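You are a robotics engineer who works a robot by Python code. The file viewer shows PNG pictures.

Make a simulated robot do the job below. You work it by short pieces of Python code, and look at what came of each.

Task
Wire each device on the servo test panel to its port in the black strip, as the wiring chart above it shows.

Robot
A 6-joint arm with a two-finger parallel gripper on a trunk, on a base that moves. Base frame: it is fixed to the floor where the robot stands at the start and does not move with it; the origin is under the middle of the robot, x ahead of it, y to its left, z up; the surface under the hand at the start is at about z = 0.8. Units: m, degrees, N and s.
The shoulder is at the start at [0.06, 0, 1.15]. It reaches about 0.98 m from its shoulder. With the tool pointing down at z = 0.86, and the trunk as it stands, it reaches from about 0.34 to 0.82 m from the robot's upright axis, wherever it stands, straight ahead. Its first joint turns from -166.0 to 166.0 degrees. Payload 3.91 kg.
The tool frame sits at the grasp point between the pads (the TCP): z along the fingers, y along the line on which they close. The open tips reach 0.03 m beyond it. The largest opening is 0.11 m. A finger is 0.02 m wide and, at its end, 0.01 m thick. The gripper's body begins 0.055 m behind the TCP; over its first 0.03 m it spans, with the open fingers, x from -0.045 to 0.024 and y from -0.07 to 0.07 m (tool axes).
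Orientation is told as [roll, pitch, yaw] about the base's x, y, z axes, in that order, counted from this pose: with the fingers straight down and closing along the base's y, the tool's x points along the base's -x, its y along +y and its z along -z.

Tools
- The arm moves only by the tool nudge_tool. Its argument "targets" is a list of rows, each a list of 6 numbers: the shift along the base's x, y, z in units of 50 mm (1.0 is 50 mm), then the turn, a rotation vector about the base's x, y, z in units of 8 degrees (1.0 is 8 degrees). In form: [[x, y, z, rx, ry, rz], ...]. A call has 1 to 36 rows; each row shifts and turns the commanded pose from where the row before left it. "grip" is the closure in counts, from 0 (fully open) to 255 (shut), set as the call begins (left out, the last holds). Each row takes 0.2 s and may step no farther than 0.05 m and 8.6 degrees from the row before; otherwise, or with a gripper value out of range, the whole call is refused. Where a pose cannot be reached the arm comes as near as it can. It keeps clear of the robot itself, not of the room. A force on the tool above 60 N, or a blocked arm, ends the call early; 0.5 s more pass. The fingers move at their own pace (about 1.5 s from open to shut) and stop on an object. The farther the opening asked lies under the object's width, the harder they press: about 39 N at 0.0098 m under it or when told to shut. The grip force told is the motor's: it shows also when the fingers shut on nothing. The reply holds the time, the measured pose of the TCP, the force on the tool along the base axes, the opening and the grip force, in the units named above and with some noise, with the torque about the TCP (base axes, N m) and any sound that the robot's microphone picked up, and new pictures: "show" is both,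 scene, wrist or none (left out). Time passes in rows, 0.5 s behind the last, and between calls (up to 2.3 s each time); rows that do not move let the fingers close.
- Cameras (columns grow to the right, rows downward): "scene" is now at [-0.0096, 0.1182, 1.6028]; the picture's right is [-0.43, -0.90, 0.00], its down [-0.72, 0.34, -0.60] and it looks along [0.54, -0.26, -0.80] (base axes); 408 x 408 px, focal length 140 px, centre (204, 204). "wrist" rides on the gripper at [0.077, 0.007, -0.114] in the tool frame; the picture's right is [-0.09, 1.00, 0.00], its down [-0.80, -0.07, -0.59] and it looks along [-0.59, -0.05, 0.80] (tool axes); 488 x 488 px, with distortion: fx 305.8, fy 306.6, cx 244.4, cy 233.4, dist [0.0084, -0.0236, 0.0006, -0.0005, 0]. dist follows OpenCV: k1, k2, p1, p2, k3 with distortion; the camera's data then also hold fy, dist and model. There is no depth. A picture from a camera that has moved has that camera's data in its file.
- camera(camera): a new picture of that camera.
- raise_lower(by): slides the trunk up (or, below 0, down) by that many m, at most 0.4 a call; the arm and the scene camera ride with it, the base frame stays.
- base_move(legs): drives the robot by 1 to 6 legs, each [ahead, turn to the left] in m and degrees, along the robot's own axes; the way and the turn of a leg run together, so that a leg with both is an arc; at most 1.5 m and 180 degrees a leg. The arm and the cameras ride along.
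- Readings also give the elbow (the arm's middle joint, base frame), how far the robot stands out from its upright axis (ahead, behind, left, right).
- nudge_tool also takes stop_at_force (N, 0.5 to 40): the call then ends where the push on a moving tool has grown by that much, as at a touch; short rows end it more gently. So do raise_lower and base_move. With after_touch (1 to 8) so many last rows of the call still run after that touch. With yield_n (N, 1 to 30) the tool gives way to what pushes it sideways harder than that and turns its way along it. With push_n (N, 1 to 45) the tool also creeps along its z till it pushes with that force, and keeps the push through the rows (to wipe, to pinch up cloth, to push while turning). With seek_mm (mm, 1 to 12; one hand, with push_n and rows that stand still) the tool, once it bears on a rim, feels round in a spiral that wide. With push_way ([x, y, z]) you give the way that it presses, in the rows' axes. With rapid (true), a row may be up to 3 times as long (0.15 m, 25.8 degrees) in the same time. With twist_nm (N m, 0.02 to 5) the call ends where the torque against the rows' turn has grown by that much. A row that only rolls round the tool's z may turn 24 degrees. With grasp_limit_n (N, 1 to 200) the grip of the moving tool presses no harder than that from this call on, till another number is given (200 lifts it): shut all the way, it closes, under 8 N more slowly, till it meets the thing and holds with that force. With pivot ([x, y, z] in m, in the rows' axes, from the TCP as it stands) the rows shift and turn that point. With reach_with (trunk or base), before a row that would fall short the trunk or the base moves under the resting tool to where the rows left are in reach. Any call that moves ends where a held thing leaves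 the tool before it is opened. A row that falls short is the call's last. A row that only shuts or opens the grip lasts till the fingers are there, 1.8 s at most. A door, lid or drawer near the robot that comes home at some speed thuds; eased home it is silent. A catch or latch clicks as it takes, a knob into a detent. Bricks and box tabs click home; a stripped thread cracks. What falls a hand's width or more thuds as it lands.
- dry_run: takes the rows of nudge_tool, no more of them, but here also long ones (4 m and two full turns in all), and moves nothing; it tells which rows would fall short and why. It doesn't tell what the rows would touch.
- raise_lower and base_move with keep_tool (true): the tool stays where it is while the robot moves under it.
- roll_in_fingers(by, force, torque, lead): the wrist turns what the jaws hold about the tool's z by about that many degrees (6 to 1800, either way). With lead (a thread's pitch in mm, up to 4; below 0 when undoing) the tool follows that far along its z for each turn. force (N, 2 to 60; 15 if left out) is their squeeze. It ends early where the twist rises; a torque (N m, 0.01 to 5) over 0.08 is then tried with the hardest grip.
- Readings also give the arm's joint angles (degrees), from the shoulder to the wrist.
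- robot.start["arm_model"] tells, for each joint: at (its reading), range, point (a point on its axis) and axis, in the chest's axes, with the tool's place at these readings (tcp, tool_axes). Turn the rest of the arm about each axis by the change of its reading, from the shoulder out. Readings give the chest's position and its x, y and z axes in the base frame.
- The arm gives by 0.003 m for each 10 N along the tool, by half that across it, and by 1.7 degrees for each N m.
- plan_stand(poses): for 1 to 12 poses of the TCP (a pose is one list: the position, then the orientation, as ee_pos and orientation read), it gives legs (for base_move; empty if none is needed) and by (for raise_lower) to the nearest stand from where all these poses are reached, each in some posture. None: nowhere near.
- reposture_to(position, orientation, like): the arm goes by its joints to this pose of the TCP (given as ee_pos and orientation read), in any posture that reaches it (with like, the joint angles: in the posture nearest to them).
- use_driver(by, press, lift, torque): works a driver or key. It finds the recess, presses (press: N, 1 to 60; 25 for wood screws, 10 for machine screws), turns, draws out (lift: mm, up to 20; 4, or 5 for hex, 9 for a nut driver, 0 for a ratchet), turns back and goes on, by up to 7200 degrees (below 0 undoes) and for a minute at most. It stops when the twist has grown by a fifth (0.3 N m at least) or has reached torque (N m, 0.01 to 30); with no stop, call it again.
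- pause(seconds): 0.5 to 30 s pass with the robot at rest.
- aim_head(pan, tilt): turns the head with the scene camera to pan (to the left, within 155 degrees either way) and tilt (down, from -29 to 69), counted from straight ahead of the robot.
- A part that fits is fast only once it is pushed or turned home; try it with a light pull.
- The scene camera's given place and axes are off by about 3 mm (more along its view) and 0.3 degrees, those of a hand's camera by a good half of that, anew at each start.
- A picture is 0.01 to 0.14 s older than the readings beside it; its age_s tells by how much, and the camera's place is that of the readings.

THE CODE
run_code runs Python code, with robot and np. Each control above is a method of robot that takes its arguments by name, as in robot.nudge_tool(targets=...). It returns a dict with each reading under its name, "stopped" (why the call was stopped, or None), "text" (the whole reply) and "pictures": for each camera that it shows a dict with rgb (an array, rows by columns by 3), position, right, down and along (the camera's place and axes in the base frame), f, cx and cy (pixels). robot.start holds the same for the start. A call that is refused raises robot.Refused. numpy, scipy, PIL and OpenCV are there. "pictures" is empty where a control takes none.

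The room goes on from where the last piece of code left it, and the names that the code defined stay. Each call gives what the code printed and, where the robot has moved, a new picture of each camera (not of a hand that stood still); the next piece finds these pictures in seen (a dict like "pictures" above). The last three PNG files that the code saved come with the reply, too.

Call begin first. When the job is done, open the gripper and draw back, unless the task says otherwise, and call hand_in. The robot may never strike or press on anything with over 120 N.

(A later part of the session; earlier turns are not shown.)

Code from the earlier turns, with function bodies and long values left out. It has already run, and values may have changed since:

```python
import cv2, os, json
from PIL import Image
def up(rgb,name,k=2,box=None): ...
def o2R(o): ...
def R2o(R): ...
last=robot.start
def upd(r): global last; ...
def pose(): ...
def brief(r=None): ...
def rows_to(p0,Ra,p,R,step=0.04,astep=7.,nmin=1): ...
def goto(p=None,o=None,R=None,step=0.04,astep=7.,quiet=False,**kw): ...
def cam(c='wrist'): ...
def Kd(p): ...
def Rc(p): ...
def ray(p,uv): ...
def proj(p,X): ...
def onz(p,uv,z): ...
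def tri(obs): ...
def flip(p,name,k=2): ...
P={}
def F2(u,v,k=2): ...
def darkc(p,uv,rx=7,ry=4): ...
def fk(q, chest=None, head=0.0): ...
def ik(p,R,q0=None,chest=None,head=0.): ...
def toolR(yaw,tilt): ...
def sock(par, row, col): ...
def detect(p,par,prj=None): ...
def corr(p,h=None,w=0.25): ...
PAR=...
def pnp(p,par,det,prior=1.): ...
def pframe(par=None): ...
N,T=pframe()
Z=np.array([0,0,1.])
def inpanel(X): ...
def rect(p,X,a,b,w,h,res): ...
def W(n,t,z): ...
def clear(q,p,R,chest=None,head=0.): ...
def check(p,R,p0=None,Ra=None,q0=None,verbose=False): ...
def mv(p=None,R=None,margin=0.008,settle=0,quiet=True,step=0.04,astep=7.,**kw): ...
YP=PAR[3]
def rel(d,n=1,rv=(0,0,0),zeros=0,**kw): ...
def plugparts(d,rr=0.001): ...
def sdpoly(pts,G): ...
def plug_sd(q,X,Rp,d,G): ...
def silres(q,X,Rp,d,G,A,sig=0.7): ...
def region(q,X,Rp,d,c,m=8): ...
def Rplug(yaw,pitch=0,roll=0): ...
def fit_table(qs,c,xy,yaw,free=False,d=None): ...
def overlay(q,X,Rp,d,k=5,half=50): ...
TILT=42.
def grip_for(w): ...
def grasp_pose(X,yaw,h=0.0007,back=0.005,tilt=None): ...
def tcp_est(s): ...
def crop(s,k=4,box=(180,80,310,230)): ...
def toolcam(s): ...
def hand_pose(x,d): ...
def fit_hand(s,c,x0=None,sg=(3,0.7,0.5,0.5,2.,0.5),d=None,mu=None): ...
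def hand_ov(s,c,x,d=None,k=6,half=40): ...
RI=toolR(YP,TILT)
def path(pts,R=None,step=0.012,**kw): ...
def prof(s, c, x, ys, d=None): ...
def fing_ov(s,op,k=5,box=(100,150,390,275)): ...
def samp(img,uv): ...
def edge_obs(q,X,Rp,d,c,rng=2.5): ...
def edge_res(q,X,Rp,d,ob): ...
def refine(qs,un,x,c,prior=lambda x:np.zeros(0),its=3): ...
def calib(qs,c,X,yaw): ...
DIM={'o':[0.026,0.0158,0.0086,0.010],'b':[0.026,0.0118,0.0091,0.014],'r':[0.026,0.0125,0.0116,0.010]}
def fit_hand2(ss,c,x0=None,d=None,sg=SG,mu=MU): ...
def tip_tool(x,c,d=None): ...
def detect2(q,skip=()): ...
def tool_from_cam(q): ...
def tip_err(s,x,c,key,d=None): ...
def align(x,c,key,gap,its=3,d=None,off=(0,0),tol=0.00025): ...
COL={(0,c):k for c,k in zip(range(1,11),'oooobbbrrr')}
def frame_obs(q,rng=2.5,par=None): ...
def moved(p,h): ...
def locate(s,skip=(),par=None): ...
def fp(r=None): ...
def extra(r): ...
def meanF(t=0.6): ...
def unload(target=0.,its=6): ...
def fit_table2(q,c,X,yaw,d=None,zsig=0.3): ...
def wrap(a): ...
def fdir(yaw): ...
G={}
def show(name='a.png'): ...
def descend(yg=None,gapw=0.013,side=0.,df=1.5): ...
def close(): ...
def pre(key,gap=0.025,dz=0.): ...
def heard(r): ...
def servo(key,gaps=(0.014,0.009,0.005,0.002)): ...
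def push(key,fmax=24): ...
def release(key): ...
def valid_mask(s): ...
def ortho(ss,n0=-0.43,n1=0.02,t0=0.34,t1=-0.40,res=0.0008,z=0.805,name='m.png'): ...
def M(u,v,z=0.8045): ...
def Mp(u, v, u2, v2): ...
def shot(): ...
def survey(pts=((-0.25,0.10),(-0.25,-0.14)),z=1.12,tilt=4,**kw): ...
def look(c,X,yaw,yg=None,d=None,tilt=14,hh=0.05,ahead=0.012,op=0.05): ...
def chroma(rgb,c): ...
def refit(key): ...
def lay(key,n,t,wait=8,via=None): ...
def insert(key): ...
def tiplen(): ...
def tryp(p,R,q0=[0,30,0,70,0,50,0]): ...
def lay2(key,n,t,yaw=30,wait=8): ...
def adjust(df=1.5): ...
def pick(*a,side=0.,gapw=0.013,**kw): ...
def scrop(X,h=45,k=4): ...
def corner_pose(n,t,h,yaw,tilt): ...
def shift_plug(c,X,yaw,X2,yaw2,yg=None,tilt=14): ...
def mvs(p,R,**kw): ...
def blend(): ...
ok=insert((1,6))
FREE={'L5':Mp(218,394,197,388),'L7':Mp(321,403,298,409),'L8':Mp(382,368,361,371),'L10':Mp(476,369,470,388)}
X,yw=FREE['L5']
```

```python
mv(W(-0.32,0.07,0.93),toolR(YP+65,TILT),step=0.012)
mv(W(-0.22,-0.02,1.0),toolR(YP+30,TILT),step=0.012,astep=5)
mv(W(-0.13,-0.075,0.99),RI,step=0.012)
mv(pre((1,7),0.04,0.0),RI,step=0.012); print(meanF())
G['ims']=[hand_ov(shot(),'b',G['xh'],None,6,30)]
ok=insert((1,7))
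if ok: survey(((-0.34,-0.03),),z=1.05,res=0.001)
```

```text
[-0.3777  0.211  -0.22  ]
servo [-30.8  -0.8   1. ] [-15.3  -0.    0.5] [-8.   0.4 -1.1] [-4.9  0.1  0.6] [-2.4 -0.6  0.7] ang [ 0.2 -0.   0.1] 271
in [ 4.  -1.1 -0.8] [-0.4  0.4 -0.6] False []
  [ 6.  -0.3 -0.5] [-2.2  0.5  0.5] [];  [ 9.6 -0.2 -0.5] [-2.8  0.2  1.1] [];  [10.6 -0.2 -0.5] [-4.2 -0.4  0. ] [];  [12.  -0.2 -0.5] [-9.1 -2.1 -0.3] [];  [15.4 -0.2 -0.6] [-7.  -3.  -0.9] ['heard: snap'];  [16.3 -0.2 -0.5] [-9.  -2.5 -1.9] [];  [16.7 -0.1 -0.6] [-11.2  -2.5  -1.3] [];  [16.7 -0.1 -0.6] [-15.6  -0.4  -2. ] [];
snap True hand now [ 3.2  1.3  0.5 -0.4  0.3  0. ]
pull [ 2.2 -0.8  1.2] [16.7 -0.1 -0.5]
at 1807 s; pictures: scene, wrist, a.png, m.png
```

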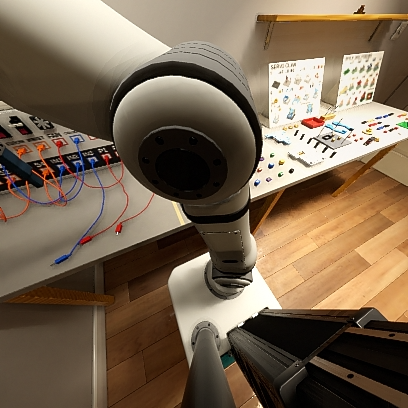

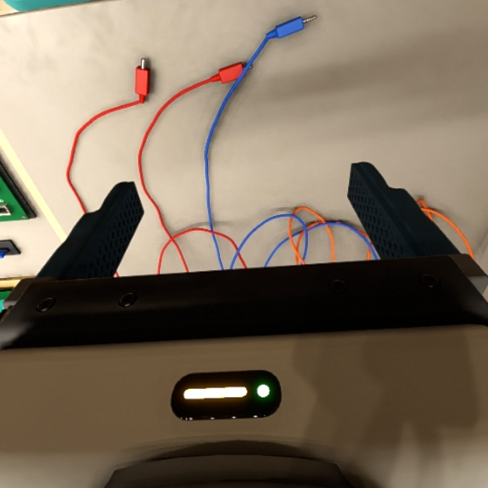

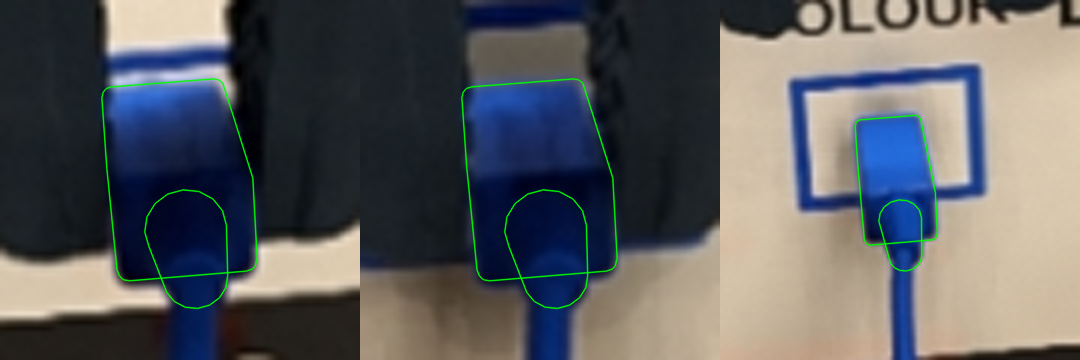

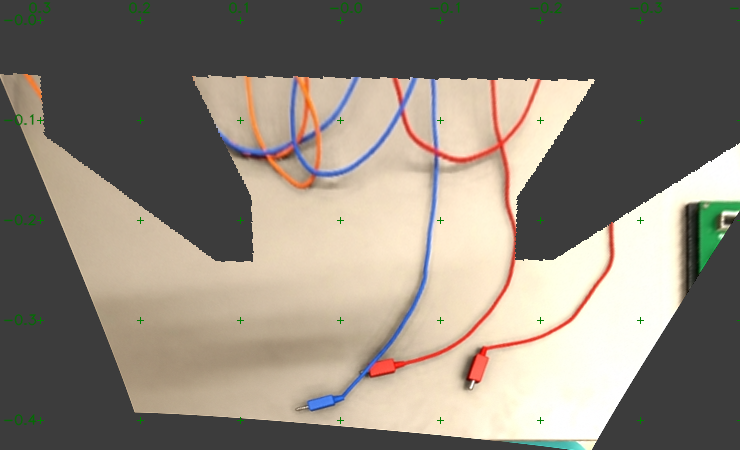

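```python
X,yw=Mp(321,404,298,409)
mv(X+Z*0.17-T*0.01+N*0.02,toolR(YP+70,10),grip=grip_for(0.05))
check(*grasp_pose(X,yw),verbose=True)
pick('b',X,yw); blend(); G['ims']=G['ims'][-1:]
mv(W(-0.34,-0.01,0.94),toolR(YP+85,TILT),step=0.012)
mv(W(-0.22,-0.10,1.01),toolR(YP+45,TILT),step=0.012,astep=5)
mv(W(-0.13,-0.18,0.99),RI,step=0.012,astep=5)
mv(pre((1,9),0.04,0.0),RI,step=0.012); print(meanF())
G['ims']+=[hand_ov(shot(),'b',G['xh'],None,6,30)]
ok=insert((1,9))
if ok: survey(((-0.34,-0.03),),z=1.05,res=0.001)
```

```text
[-51.   1.   0. 124.  55.  40. -90.] {'d': np.float64(0.0329), 'w': 'cam/table'} set()
look [-0.3837  0.0194  0.8042] 101.9 [0.21, 0.68, 75.0]
touch z 0.8292 0.8292 plug [10.2  0.4  0.4 -0.8  0.1 -0.2] 0.52 45
Traceback (most recent call last):
  File "code103", line 5, in <module>
    pick('b',X,yw); blend(); G['ims']=G['ims'][-1:]
    ~~~~^^^^^^^^^^
  File "code72", line 13, in pick
    if abs(x[0]-1.5)>3 or abs(x[3])>6: show(); raise RuntimeError('doubtful place')
                                               ^^^^^^^^^^^^^^^^^^^^^^^^^^^^^^^^^^^^
RuntimeError: doubtful place
at 1818 s; pictures: scene, wrist, a.png
```

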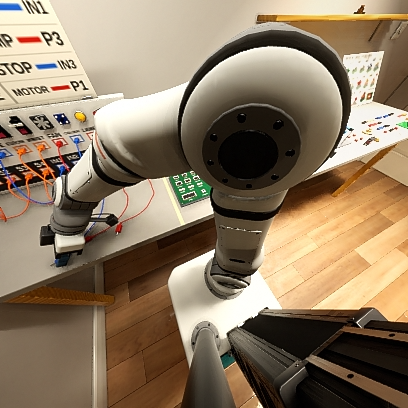

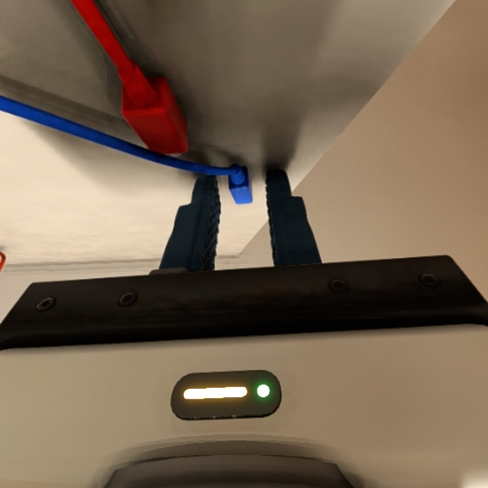

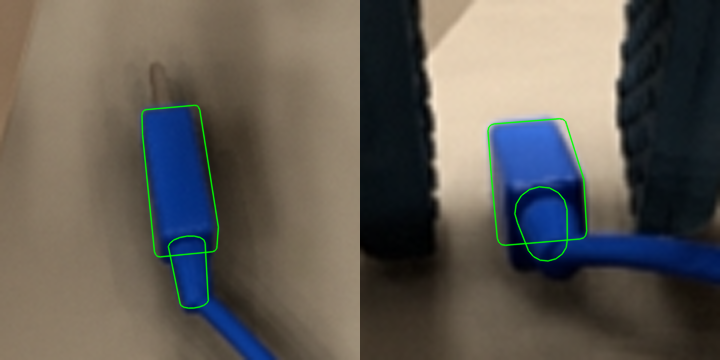

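```python
DBS=[0.026,0.0091,0.0118,0.014]
rel(Z*0.03,n=4)
pick('b',X,yw,d=DBS); blend(); show()
```

```text
look [-0.3833  0.0184  0.8056] 103.8 [0.15, 0.32, 74.0]
touch z 0.8289 0.8289 plug [-4.9  1.5  2.4  0.9 -0.1  0.4] 0.36 59
touch z 0.8305 plug [ 3.6  0.8  1.7  1.  -0.   0. ] 0.34 55
opening 0.0093 0.0089 39.3 hand [ 5.96  1.15  0.46 -0.4   0.3  -0.01] 0.12 10 free [ 5.9  1.1  0.5 -0.4  0.4 -0. ]
use [ 5.97  1.2   0.45 -0.45  0.3   0.  ]
at 1837 s; pictures: scene, wrist, a.png
```

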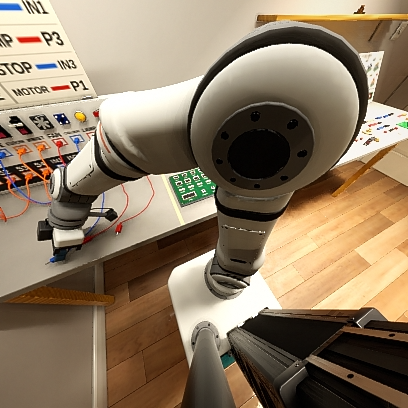

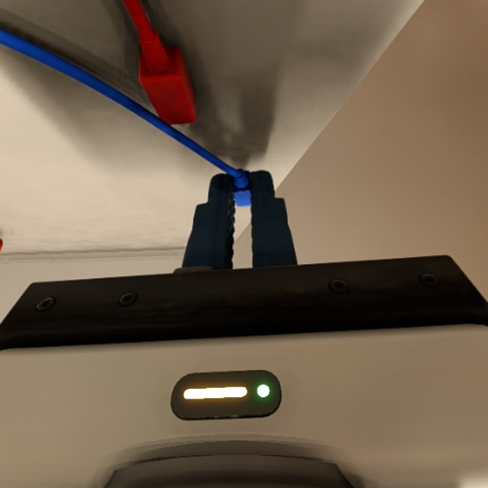

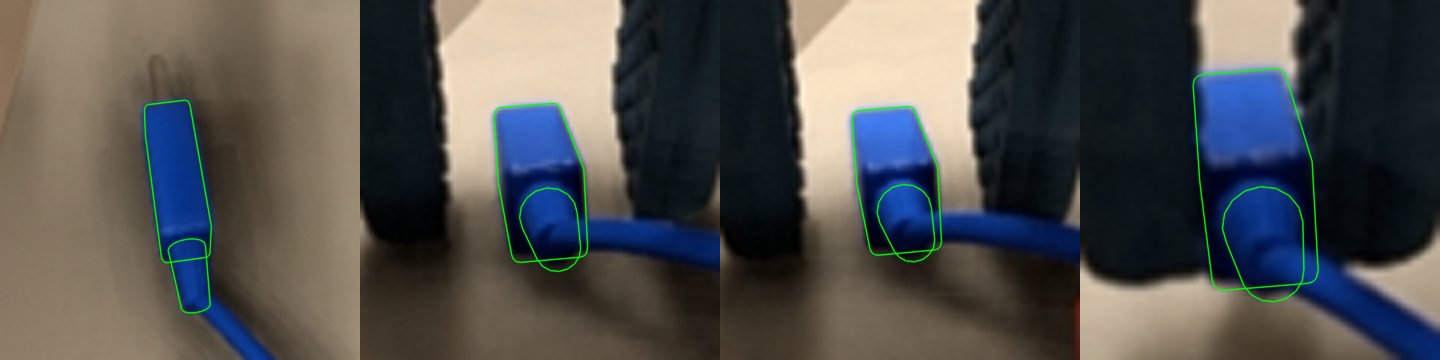

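```python
G['xh']=np.array([4.8,1.2,0.9,-0.45,0.3,0]); G['ims']=[]
mv(W(-0.34,-0.01,0.94),toolR(YP+85,TILT),step=0.012)
mv(W(-0.22,-0.10,1.01),toolR(YP+45,TILT),step=0.012,astep=5)
mv(W(-0.13,-0.18,0.99),RI,step=0.012,astep=5)
mv(pre((1,9),0.04,0.0),RI,step=0.012); print(meanF())
G['ims']+=[hand_ov(shot(),'b',G['xh'],DBS,6,30)]
ok=insert((1,9))
if ok: survey(((-0.34,-0.03),),z=1.05,res=0.001)
```

```text
[ 0.1013 -0.0121 -0.12  ]
servo [-30.1  -0.9  -0.5] [-14.6   0.3   1.4] [-9.4 -0.1 -1. ] [-4.2  0.4 -1.1] [-3.2  0.  -0.3] ang [-0.2 -0.  -0.1] 202
in [ 2.7 -0.3  0.7] [-2.8  1.8  0.3] False []
  [ 5.8 -0.3  0.7] [-3.   1.  -0.1] [];  [ 7.5 -0.3  0.7] [-8.1  0.5  0.4] [];  [10.2 -0.2  0.7] [-7.7 -1.3  1. ] [];  [12.4 -0.2  0.7] [-8.7 -1.7 -0.7] ['heard: snap'];  [12.4 -0.1  0.7] [-13.2  -2.6  -1.1] [];
snap True hand now [ 6.   1.1  0.5 -0.4  0.4 -0. ]
pull [ 1.9 -1.   1.2] [12.4 -0.1  0.7]
at 1884 s; pictures: scene, wrist, a.png, m.png
```

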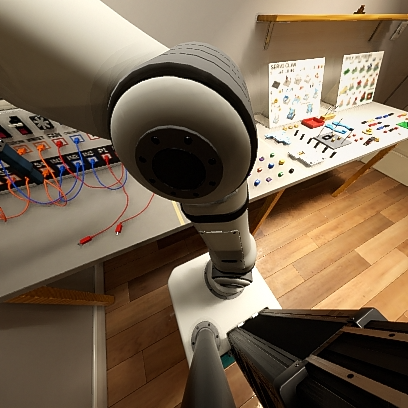

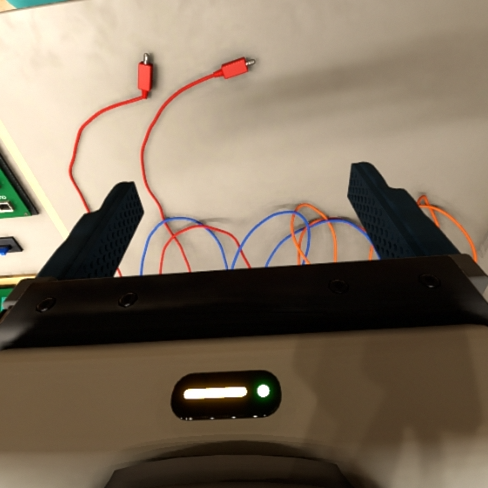

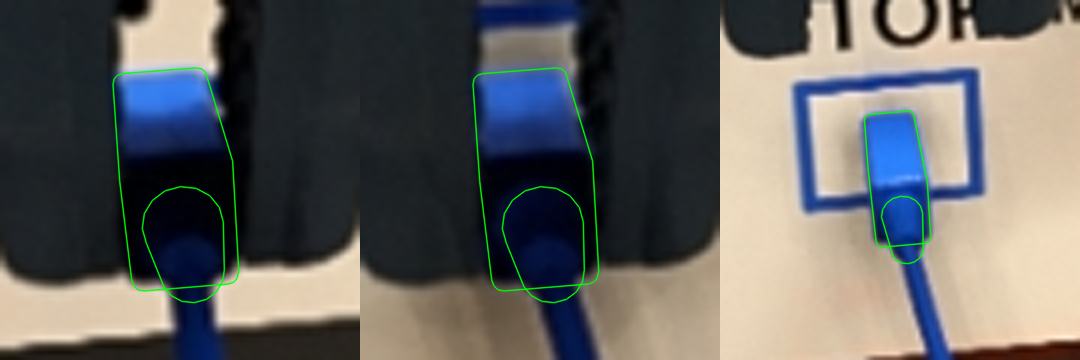

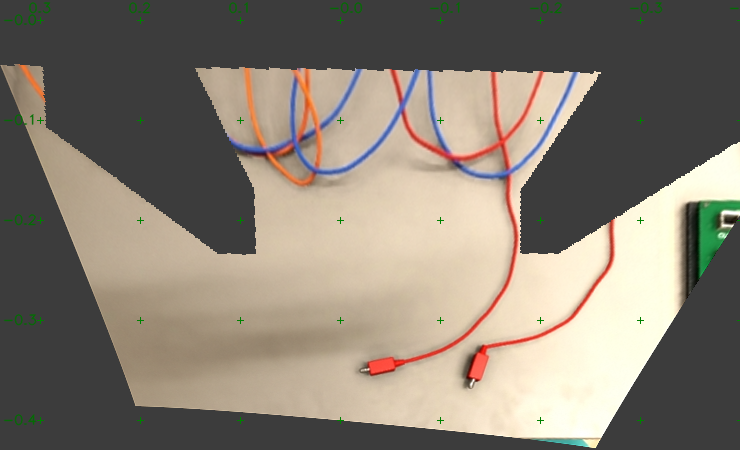

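```python
FREE={'L8':Mp(381,367,360,371),'L10':Mp(477,367,471,387)}
X,yw=FREE['L10']; print(yw-YP)
r=upd(robot.raise_lower(by=0.08,keep_tool=True)); brief()
mv(X+Z*0.18+N*0.04,toolR(YP+85,10),grip=grip_for(0.05)); mv(X+Z*0.13+N*0.01,toolR(YP+150,14),quiet=False)
check(*grasp_pose(X,yw),verbose=True)
look('r',X,yw); descend(); show()
```

```text
163.3007557660064
t 1886.4 pos [0.4217, 0.0961, 1.0516] o [-0.1, -4.2, -4.4] F [0.1, 0.6, -0.1] T [-0.02, -0.01, -0.01] op 0.1098 ff 0.1 q [-58.8, 6.1, 0.0, 87.0, -3.5, 85.0, 59.3] stop None []
t 1891.9 pos [0.4165, -0.0053, 0.9349] o [0.1, -14.3, 145.5] F [0.5, -0.4, 0.5] T [-0.03, 0.03, 0.03] op 0.0502 ff 0.1 q [-41.3, -0.3, 0.0, 113.5, 14.2, 72.0, -113.4] stop None []
[ -32.   18.    0.  116.   31.   78. -147.] {'d': np.float64(0.0329), 'w': 'cam/table'} set()
look [-0.3487 -0.1375  0.8056] 161.0 [0.19, 0.31, 92.0]
touch z 0.8284 0.8285 plug [0.6 1.1 1.  0.2 0.1 0.1] 0.23 68
at 1900 s; pictures: scene, wrist, a.png
```

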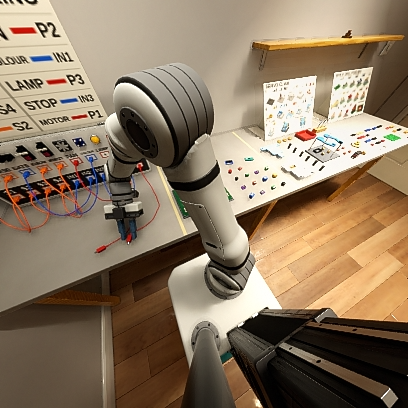

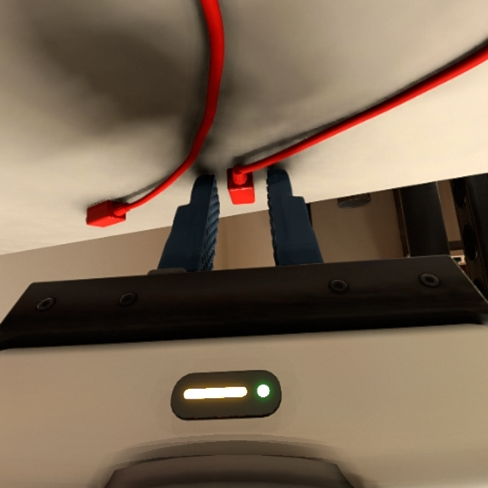

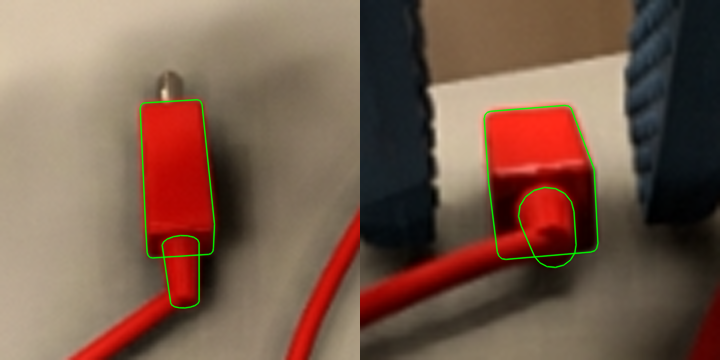

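```python
close(); blend(); G['ims']=G['ims'][-1:]
mv(W(-0.32,-0.15,0.94),toolR(YP+145,TILT),step=0.012)
mv(W(-0.25,-0.15,1.02),toolR(YP+90,TILT),step=0.012,astep=5)
r=upd(robot.raise_lower(by=-0.08,keep_tool=True)); brief()
mv(W(-0.19,-0.14,1.03),toolR(YP+40,TILT),step=0.012,astep=5)
mv(W(-0.13,-0.135,1.0),RI,step=0.012,astep=5)
mv(pre((1,8),0.04,0.0),RI,step=0.012); print(meanF())
G['ims']+=[hand_ov(shot(),'r',G['xh'],None,6,30)]
ok=insert((1,8))
if ok: survey(((-0.34,-0.03),),z=1.05,res=0.001)
```

```text
opening 0.0125 0.0117 34.6 hand [ 3.73  1.05  0.44 -0.92  0.31  0.03] 0.33 48 free [ 3.4  1.   0.4 -0.9  0.7  0. ]
use [ 2.81  1.2   0.45 -0.45  0.3   0.  ]
t 1911.9 pos [0.5004, -0.0229, 1.021] o [0.4, -41.8, 85.4] F [-0.5, 0.3, 0.3] T [0.04, -0.03, -0.02] op 0.0117 ff 34.9 q [-22.1, -6.7, 0.0, 101.4, 40.7, 72.0, -76.0] stop None []
[0.0971 0.1681 0.04  ]
servo [-31.5  -0.1   0. ] [-14.1  -0.3   0.4] [-9.8  0.6  0.8] [-5.  -0.7  0.4] [-2.2 -0.2 -0. ] ang [ 0.2 -0.3 -0.4] 228
in [ 3.1 -0.3 -0.1] [-1.6 -2.3 -1.6] False []
  [ 5.4 -0.3 -0.2] [-4.  -1.8 -1.5] [];  [ 6.5 -0.3 -0.2] [-6.1 -2.8 -2.4] [];  [ 9.4 -0.3 -0.2] [-8.  -1.1 -1.9] [];  [12.  -0.3 -0.3] [-10.4  -0.5  -1. ] ['heard: snap'];  [12.  -0.3 -0.3] [-17.   -4.   -1.5] [];
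snap True hand now [ 2.5  1.   0.4 -0.8  0.3  0.1]
pull [3.3 1.3 0.8] [12.  -0.3 -0.2]
at 1956 s; pictures: scene, wrist, a.png, m.png
```

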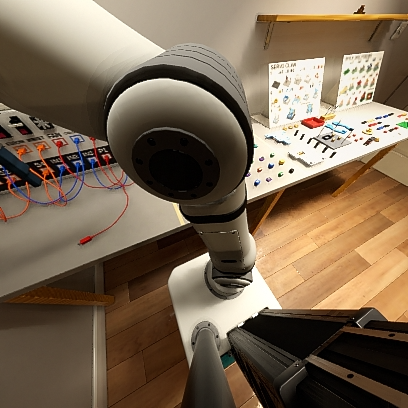

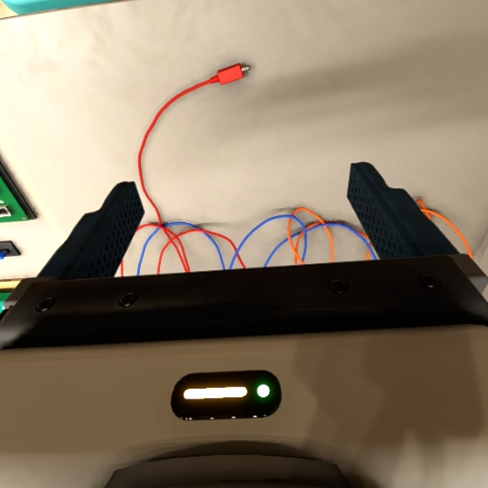

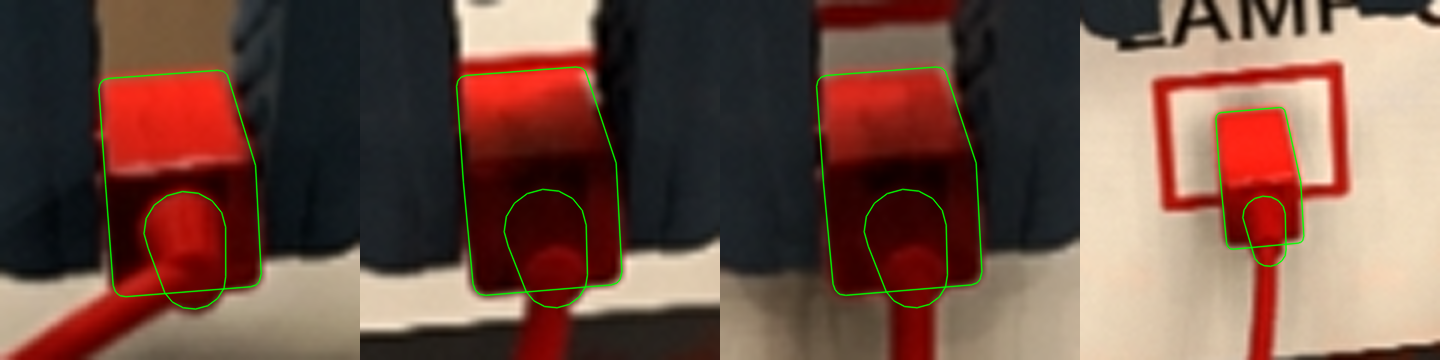

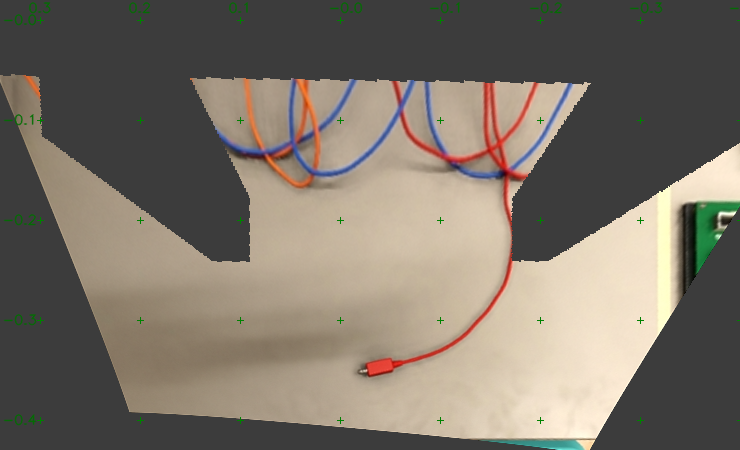

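```python
X,yw=Mp(380,367,359,372)
mv(X+Z*0.17+N*0.02,toolR(YP+70,10),grip=grip_for(0.05))
pick('r',X,yw); blend(); G['ims']=G['ims'][-1:]
mv(W(-0.31,-0.08,0.93),toolR(YP+90,TILT),step=0.012)
mv(W(-0.22,-0.17,1.0),toolR(YP+55,TILT),step=0.012,astep=5)
mv(W(-0.13,-0.235,0.99),RI,step=0.012,astep=5)
mv(pre((1,10),0.04,0.0),RI,step=0.012); print(meanF())
check(pre((1,10),-0.012),RI,verbose=True)
G['ims']+=[hand_ov(shot(),'r',G['xh'],None,6,30)]
ok=insert((1,10))
```

```text
look [-0.3488 -0.0413  0.8056] 102.2 [0.08, 0.19, 94.0]
touch z 0.8281 0.8295 plug [ 0.3  1.8  1.4  0.2 -0.   0.4] 0.18 70
opening 0.0125 0.0116 35.0 hand [ 2.86  1.04  0.44 -0.98  0.3   0.03] 0.36 42 free [ 2.7  1.1  0.4 -1.   0.6  0. ]
use [ 2.52  1.2   0.45 -0.45  0.3   0.  ]
[ 0.1999  0.1361 -0.19  ]
[-23.   6.   0.  95. -23.  41.  36.] {'d': np.float64(0.0102), 'w': 'body/dev'} set()
servo [-30.   -1.1   0.6] [-15.4  -0.4   1.5] [-9.2  0.1  0.1] [-5.8 -0.3  0.7] [-1.  -0.2 -0.7] ang [ 0.3 -0.   0. ] 140
in [ 2.7 -0.5 -0.2] [-1.3  0.6 -1. ] False []
  [ 5.2 -0.4 -0.1] [-5.2 -0.6 -1.6] [];  [ 6.3 -0.4 -0.2] [-6.4 -2.4 -0.8] [];  [ 9.9 -0.3 -0.3] [-6.9 -1.6 -3.2] [];  [11.4 -0.3 -0.4] [-11.5  -0.6  -2.7] ['heard: snap'];  [11.5 -0.3 -0.4] [-16.2  -2.3  -1.7] [];
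snap True hand now [ 2.5  1.   0.4 -0.9  0.4  0.1]
pull [ 2.2 -0.9  2. ] [11.6 -0.2 -0.3]
at 2015 s; pictures: scene, wrist, a.png
```

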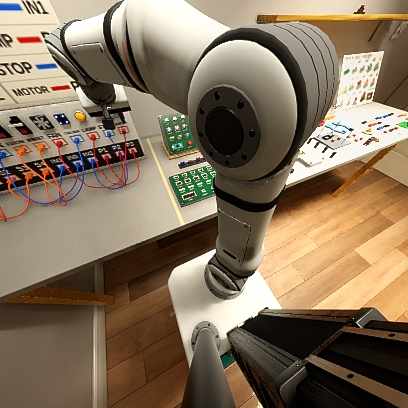

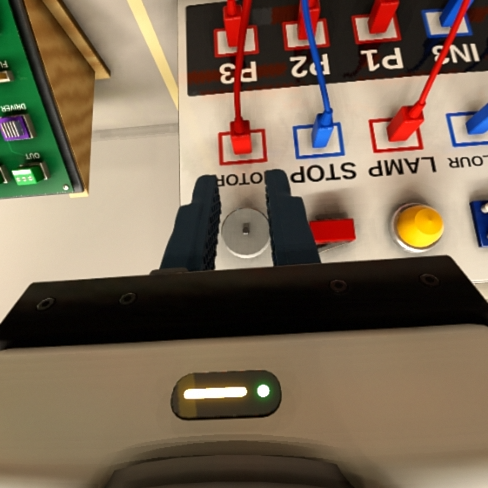

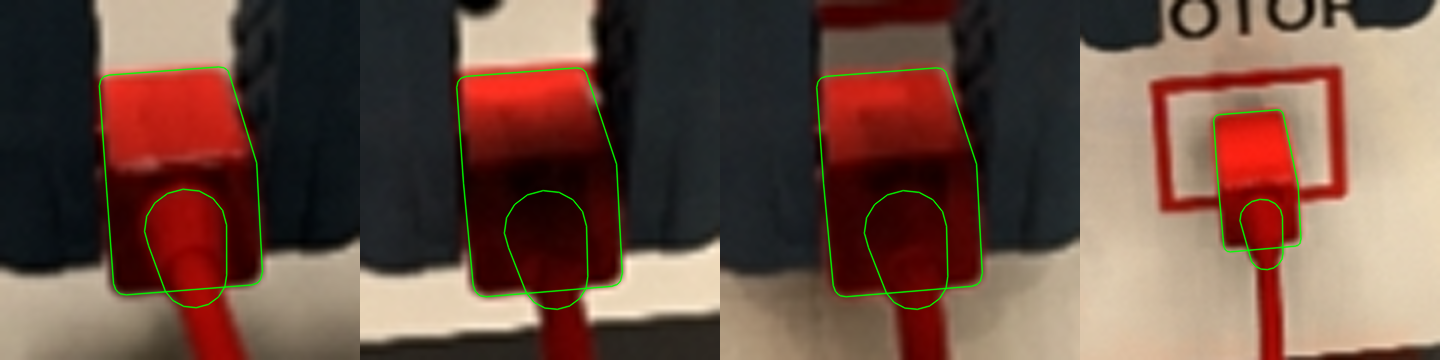

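```python
mv(W(-0.12,-0.2,1.06),toolR(YP,35),grip=0)
r=upd(robot.raise_lower(by=0.2,keep_tool=True)); brief()
VS=[]
for t in (-0.17,-0.02,0.12):
    mv(W(-0.085,t,1.065),toolR(YP,25)); VS.append(shot())
ims=[];rowsI=[]
for row in (1,0):
    L=[]
    for col in range(1,11):
        key=(row,col); X=sock(PAR,*key); c=COL[key]; d=DBS if key==(1,9) else DIM[c]
        s=min(VS,key=lambda s:abs(inpanel(s['ee'])[1]-inpanel(X)[1])); 
        if 'loc' not in s: s['loc']=locate(s)[0]
        L.append(overlay(s['loc'],X-N*d[0]/2,Rplug(YP),d,2.5,29))
    rowsI.append(np.hstack(L))
Image.fromarray(np.vstack(rowsI)).save('a.png')
mv(W(-0.27,0.0,1.10),toolR(YP,30)); s=shot(); flip(s,'b.png',2.4)
```

```text
t 2020.0 pos [0.6259, -0.0851, 1.0628] o [0.1, -35.3, -4.3] F [0.4, -0.9, 0.2] T [-0.02, -0.01, 0.01] op 0.1098 ff 0.1 q [-32.2, 3.4, 0.0, 113.0, -30.8, 36.8, 52.8] stop None []
at 2028 s; pictures: scene, wrist, a.png, b.png
```

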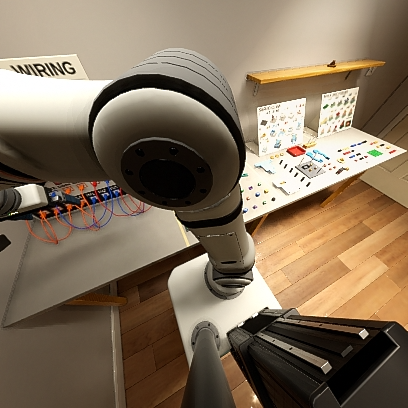

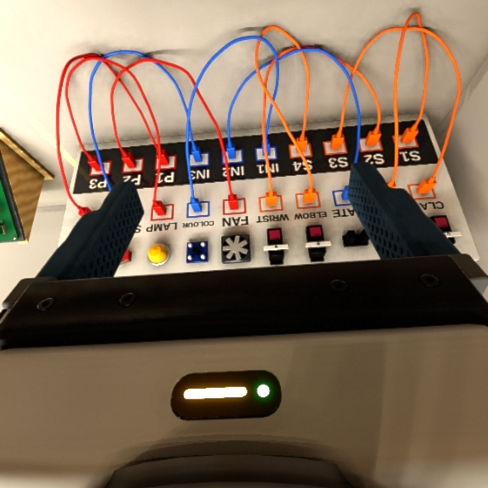

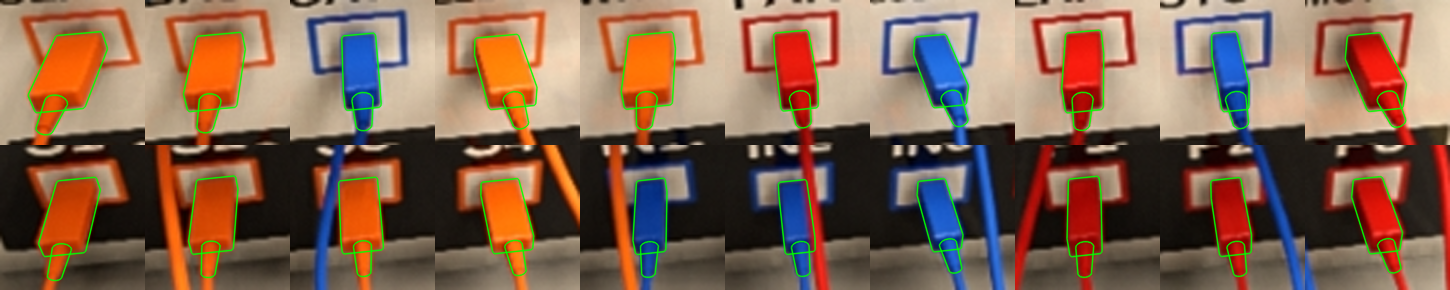

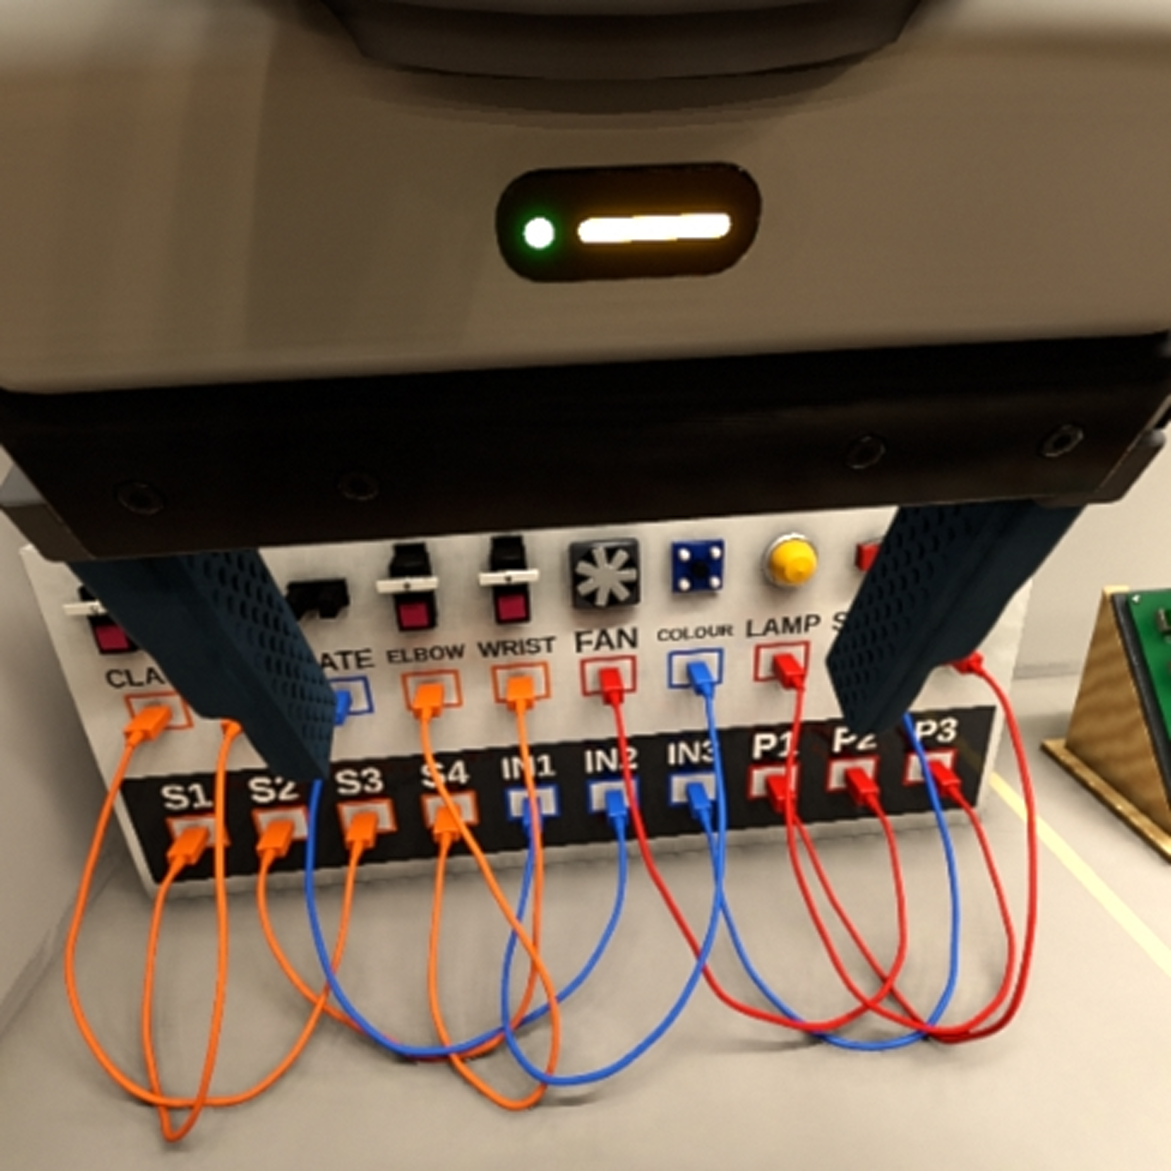

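```python
mv(W(-0.2,-0.3,1.18),toolR(YP,5)); mv(W(-0.22,-0.47,1.2),toolR(YP,5)); a1=shot(); mv(W(-0.36,-0.72,1.2),toolR(YP,0)); a2=shot()
old=[]
for k,ee,o in (('c2',[0.4479,-0.2947,1.2592],[0.3,-9.7,0.0]),('c4',[0.4025,-0.5466,1.2588],[-0.3,11.9,-0.1])):
    s=dict(P[k]); s['ee']=np.array(ee); s['o']=np.array(o); old.append(s)
kw=dict(n0=-0.43,n1=0.1,t0=-0.32,t1=-1.0,res=0.001,z=0.807)
Image.fromarray(np.hstack([ortho(old,**kw),ortho([a1,a2],**kw)])).save('a.png'); os.remove('m.png')
mv(W(-0.26,-0.55,1.2),toolR(YP,0),grip=0); upd(robot.pause(seconds=3)); brief()
up(cam('scene')['rgb'],'b.png',4,(0,130,200,280))
```

```text
t 2039.7 pos [0.4596, -0.426, 1.1994] o [0.2, 0.0, -4.6] F [-0.2, 0.7, -0.7] T [-0.01, 0.01, 0.05] op 0.1098 ff 0.1 q [22.4, -8.2, 0.0, 97.8, 0.2, 90.5, -22.0] stop None []
at 2040 s; pictures: scene, wrist, a.png, b.png
```

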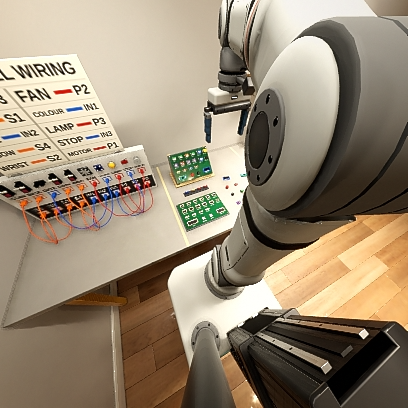

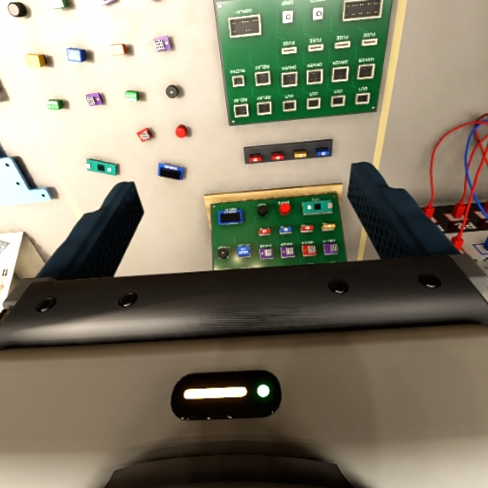

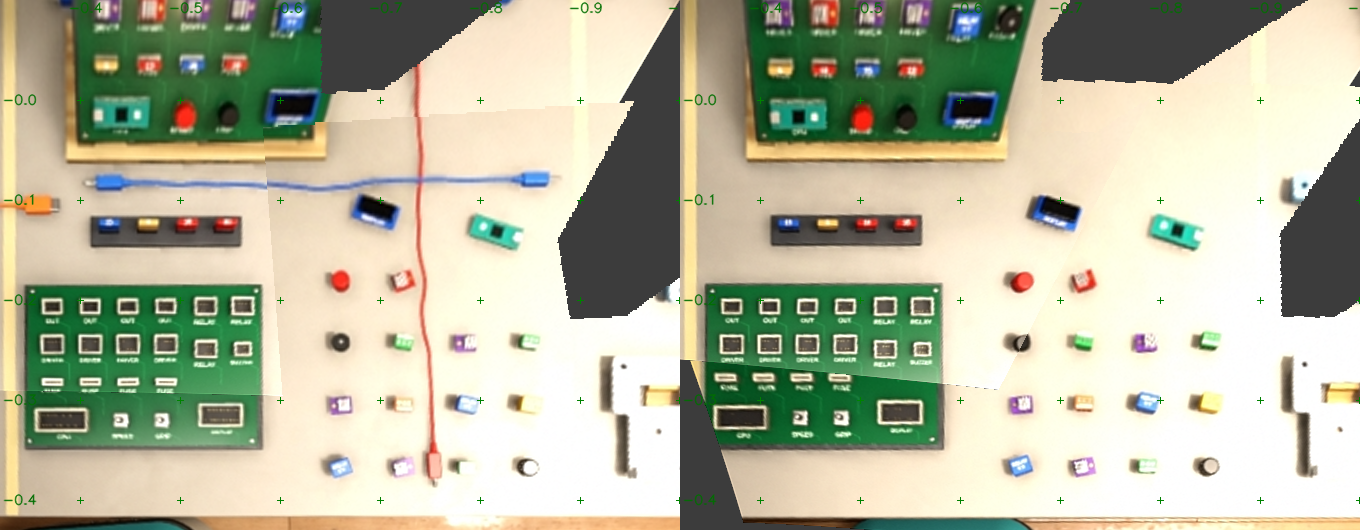

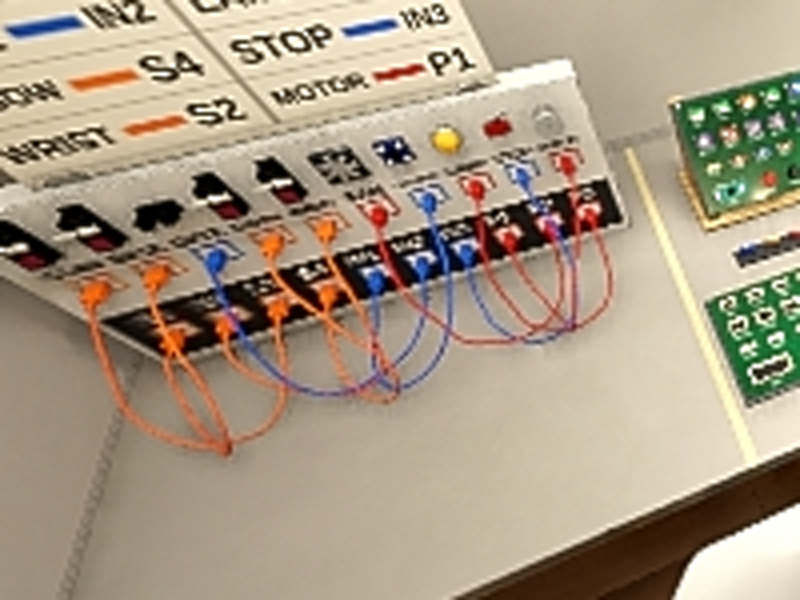

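Request:
hand_in()

```text
Handed in.
```

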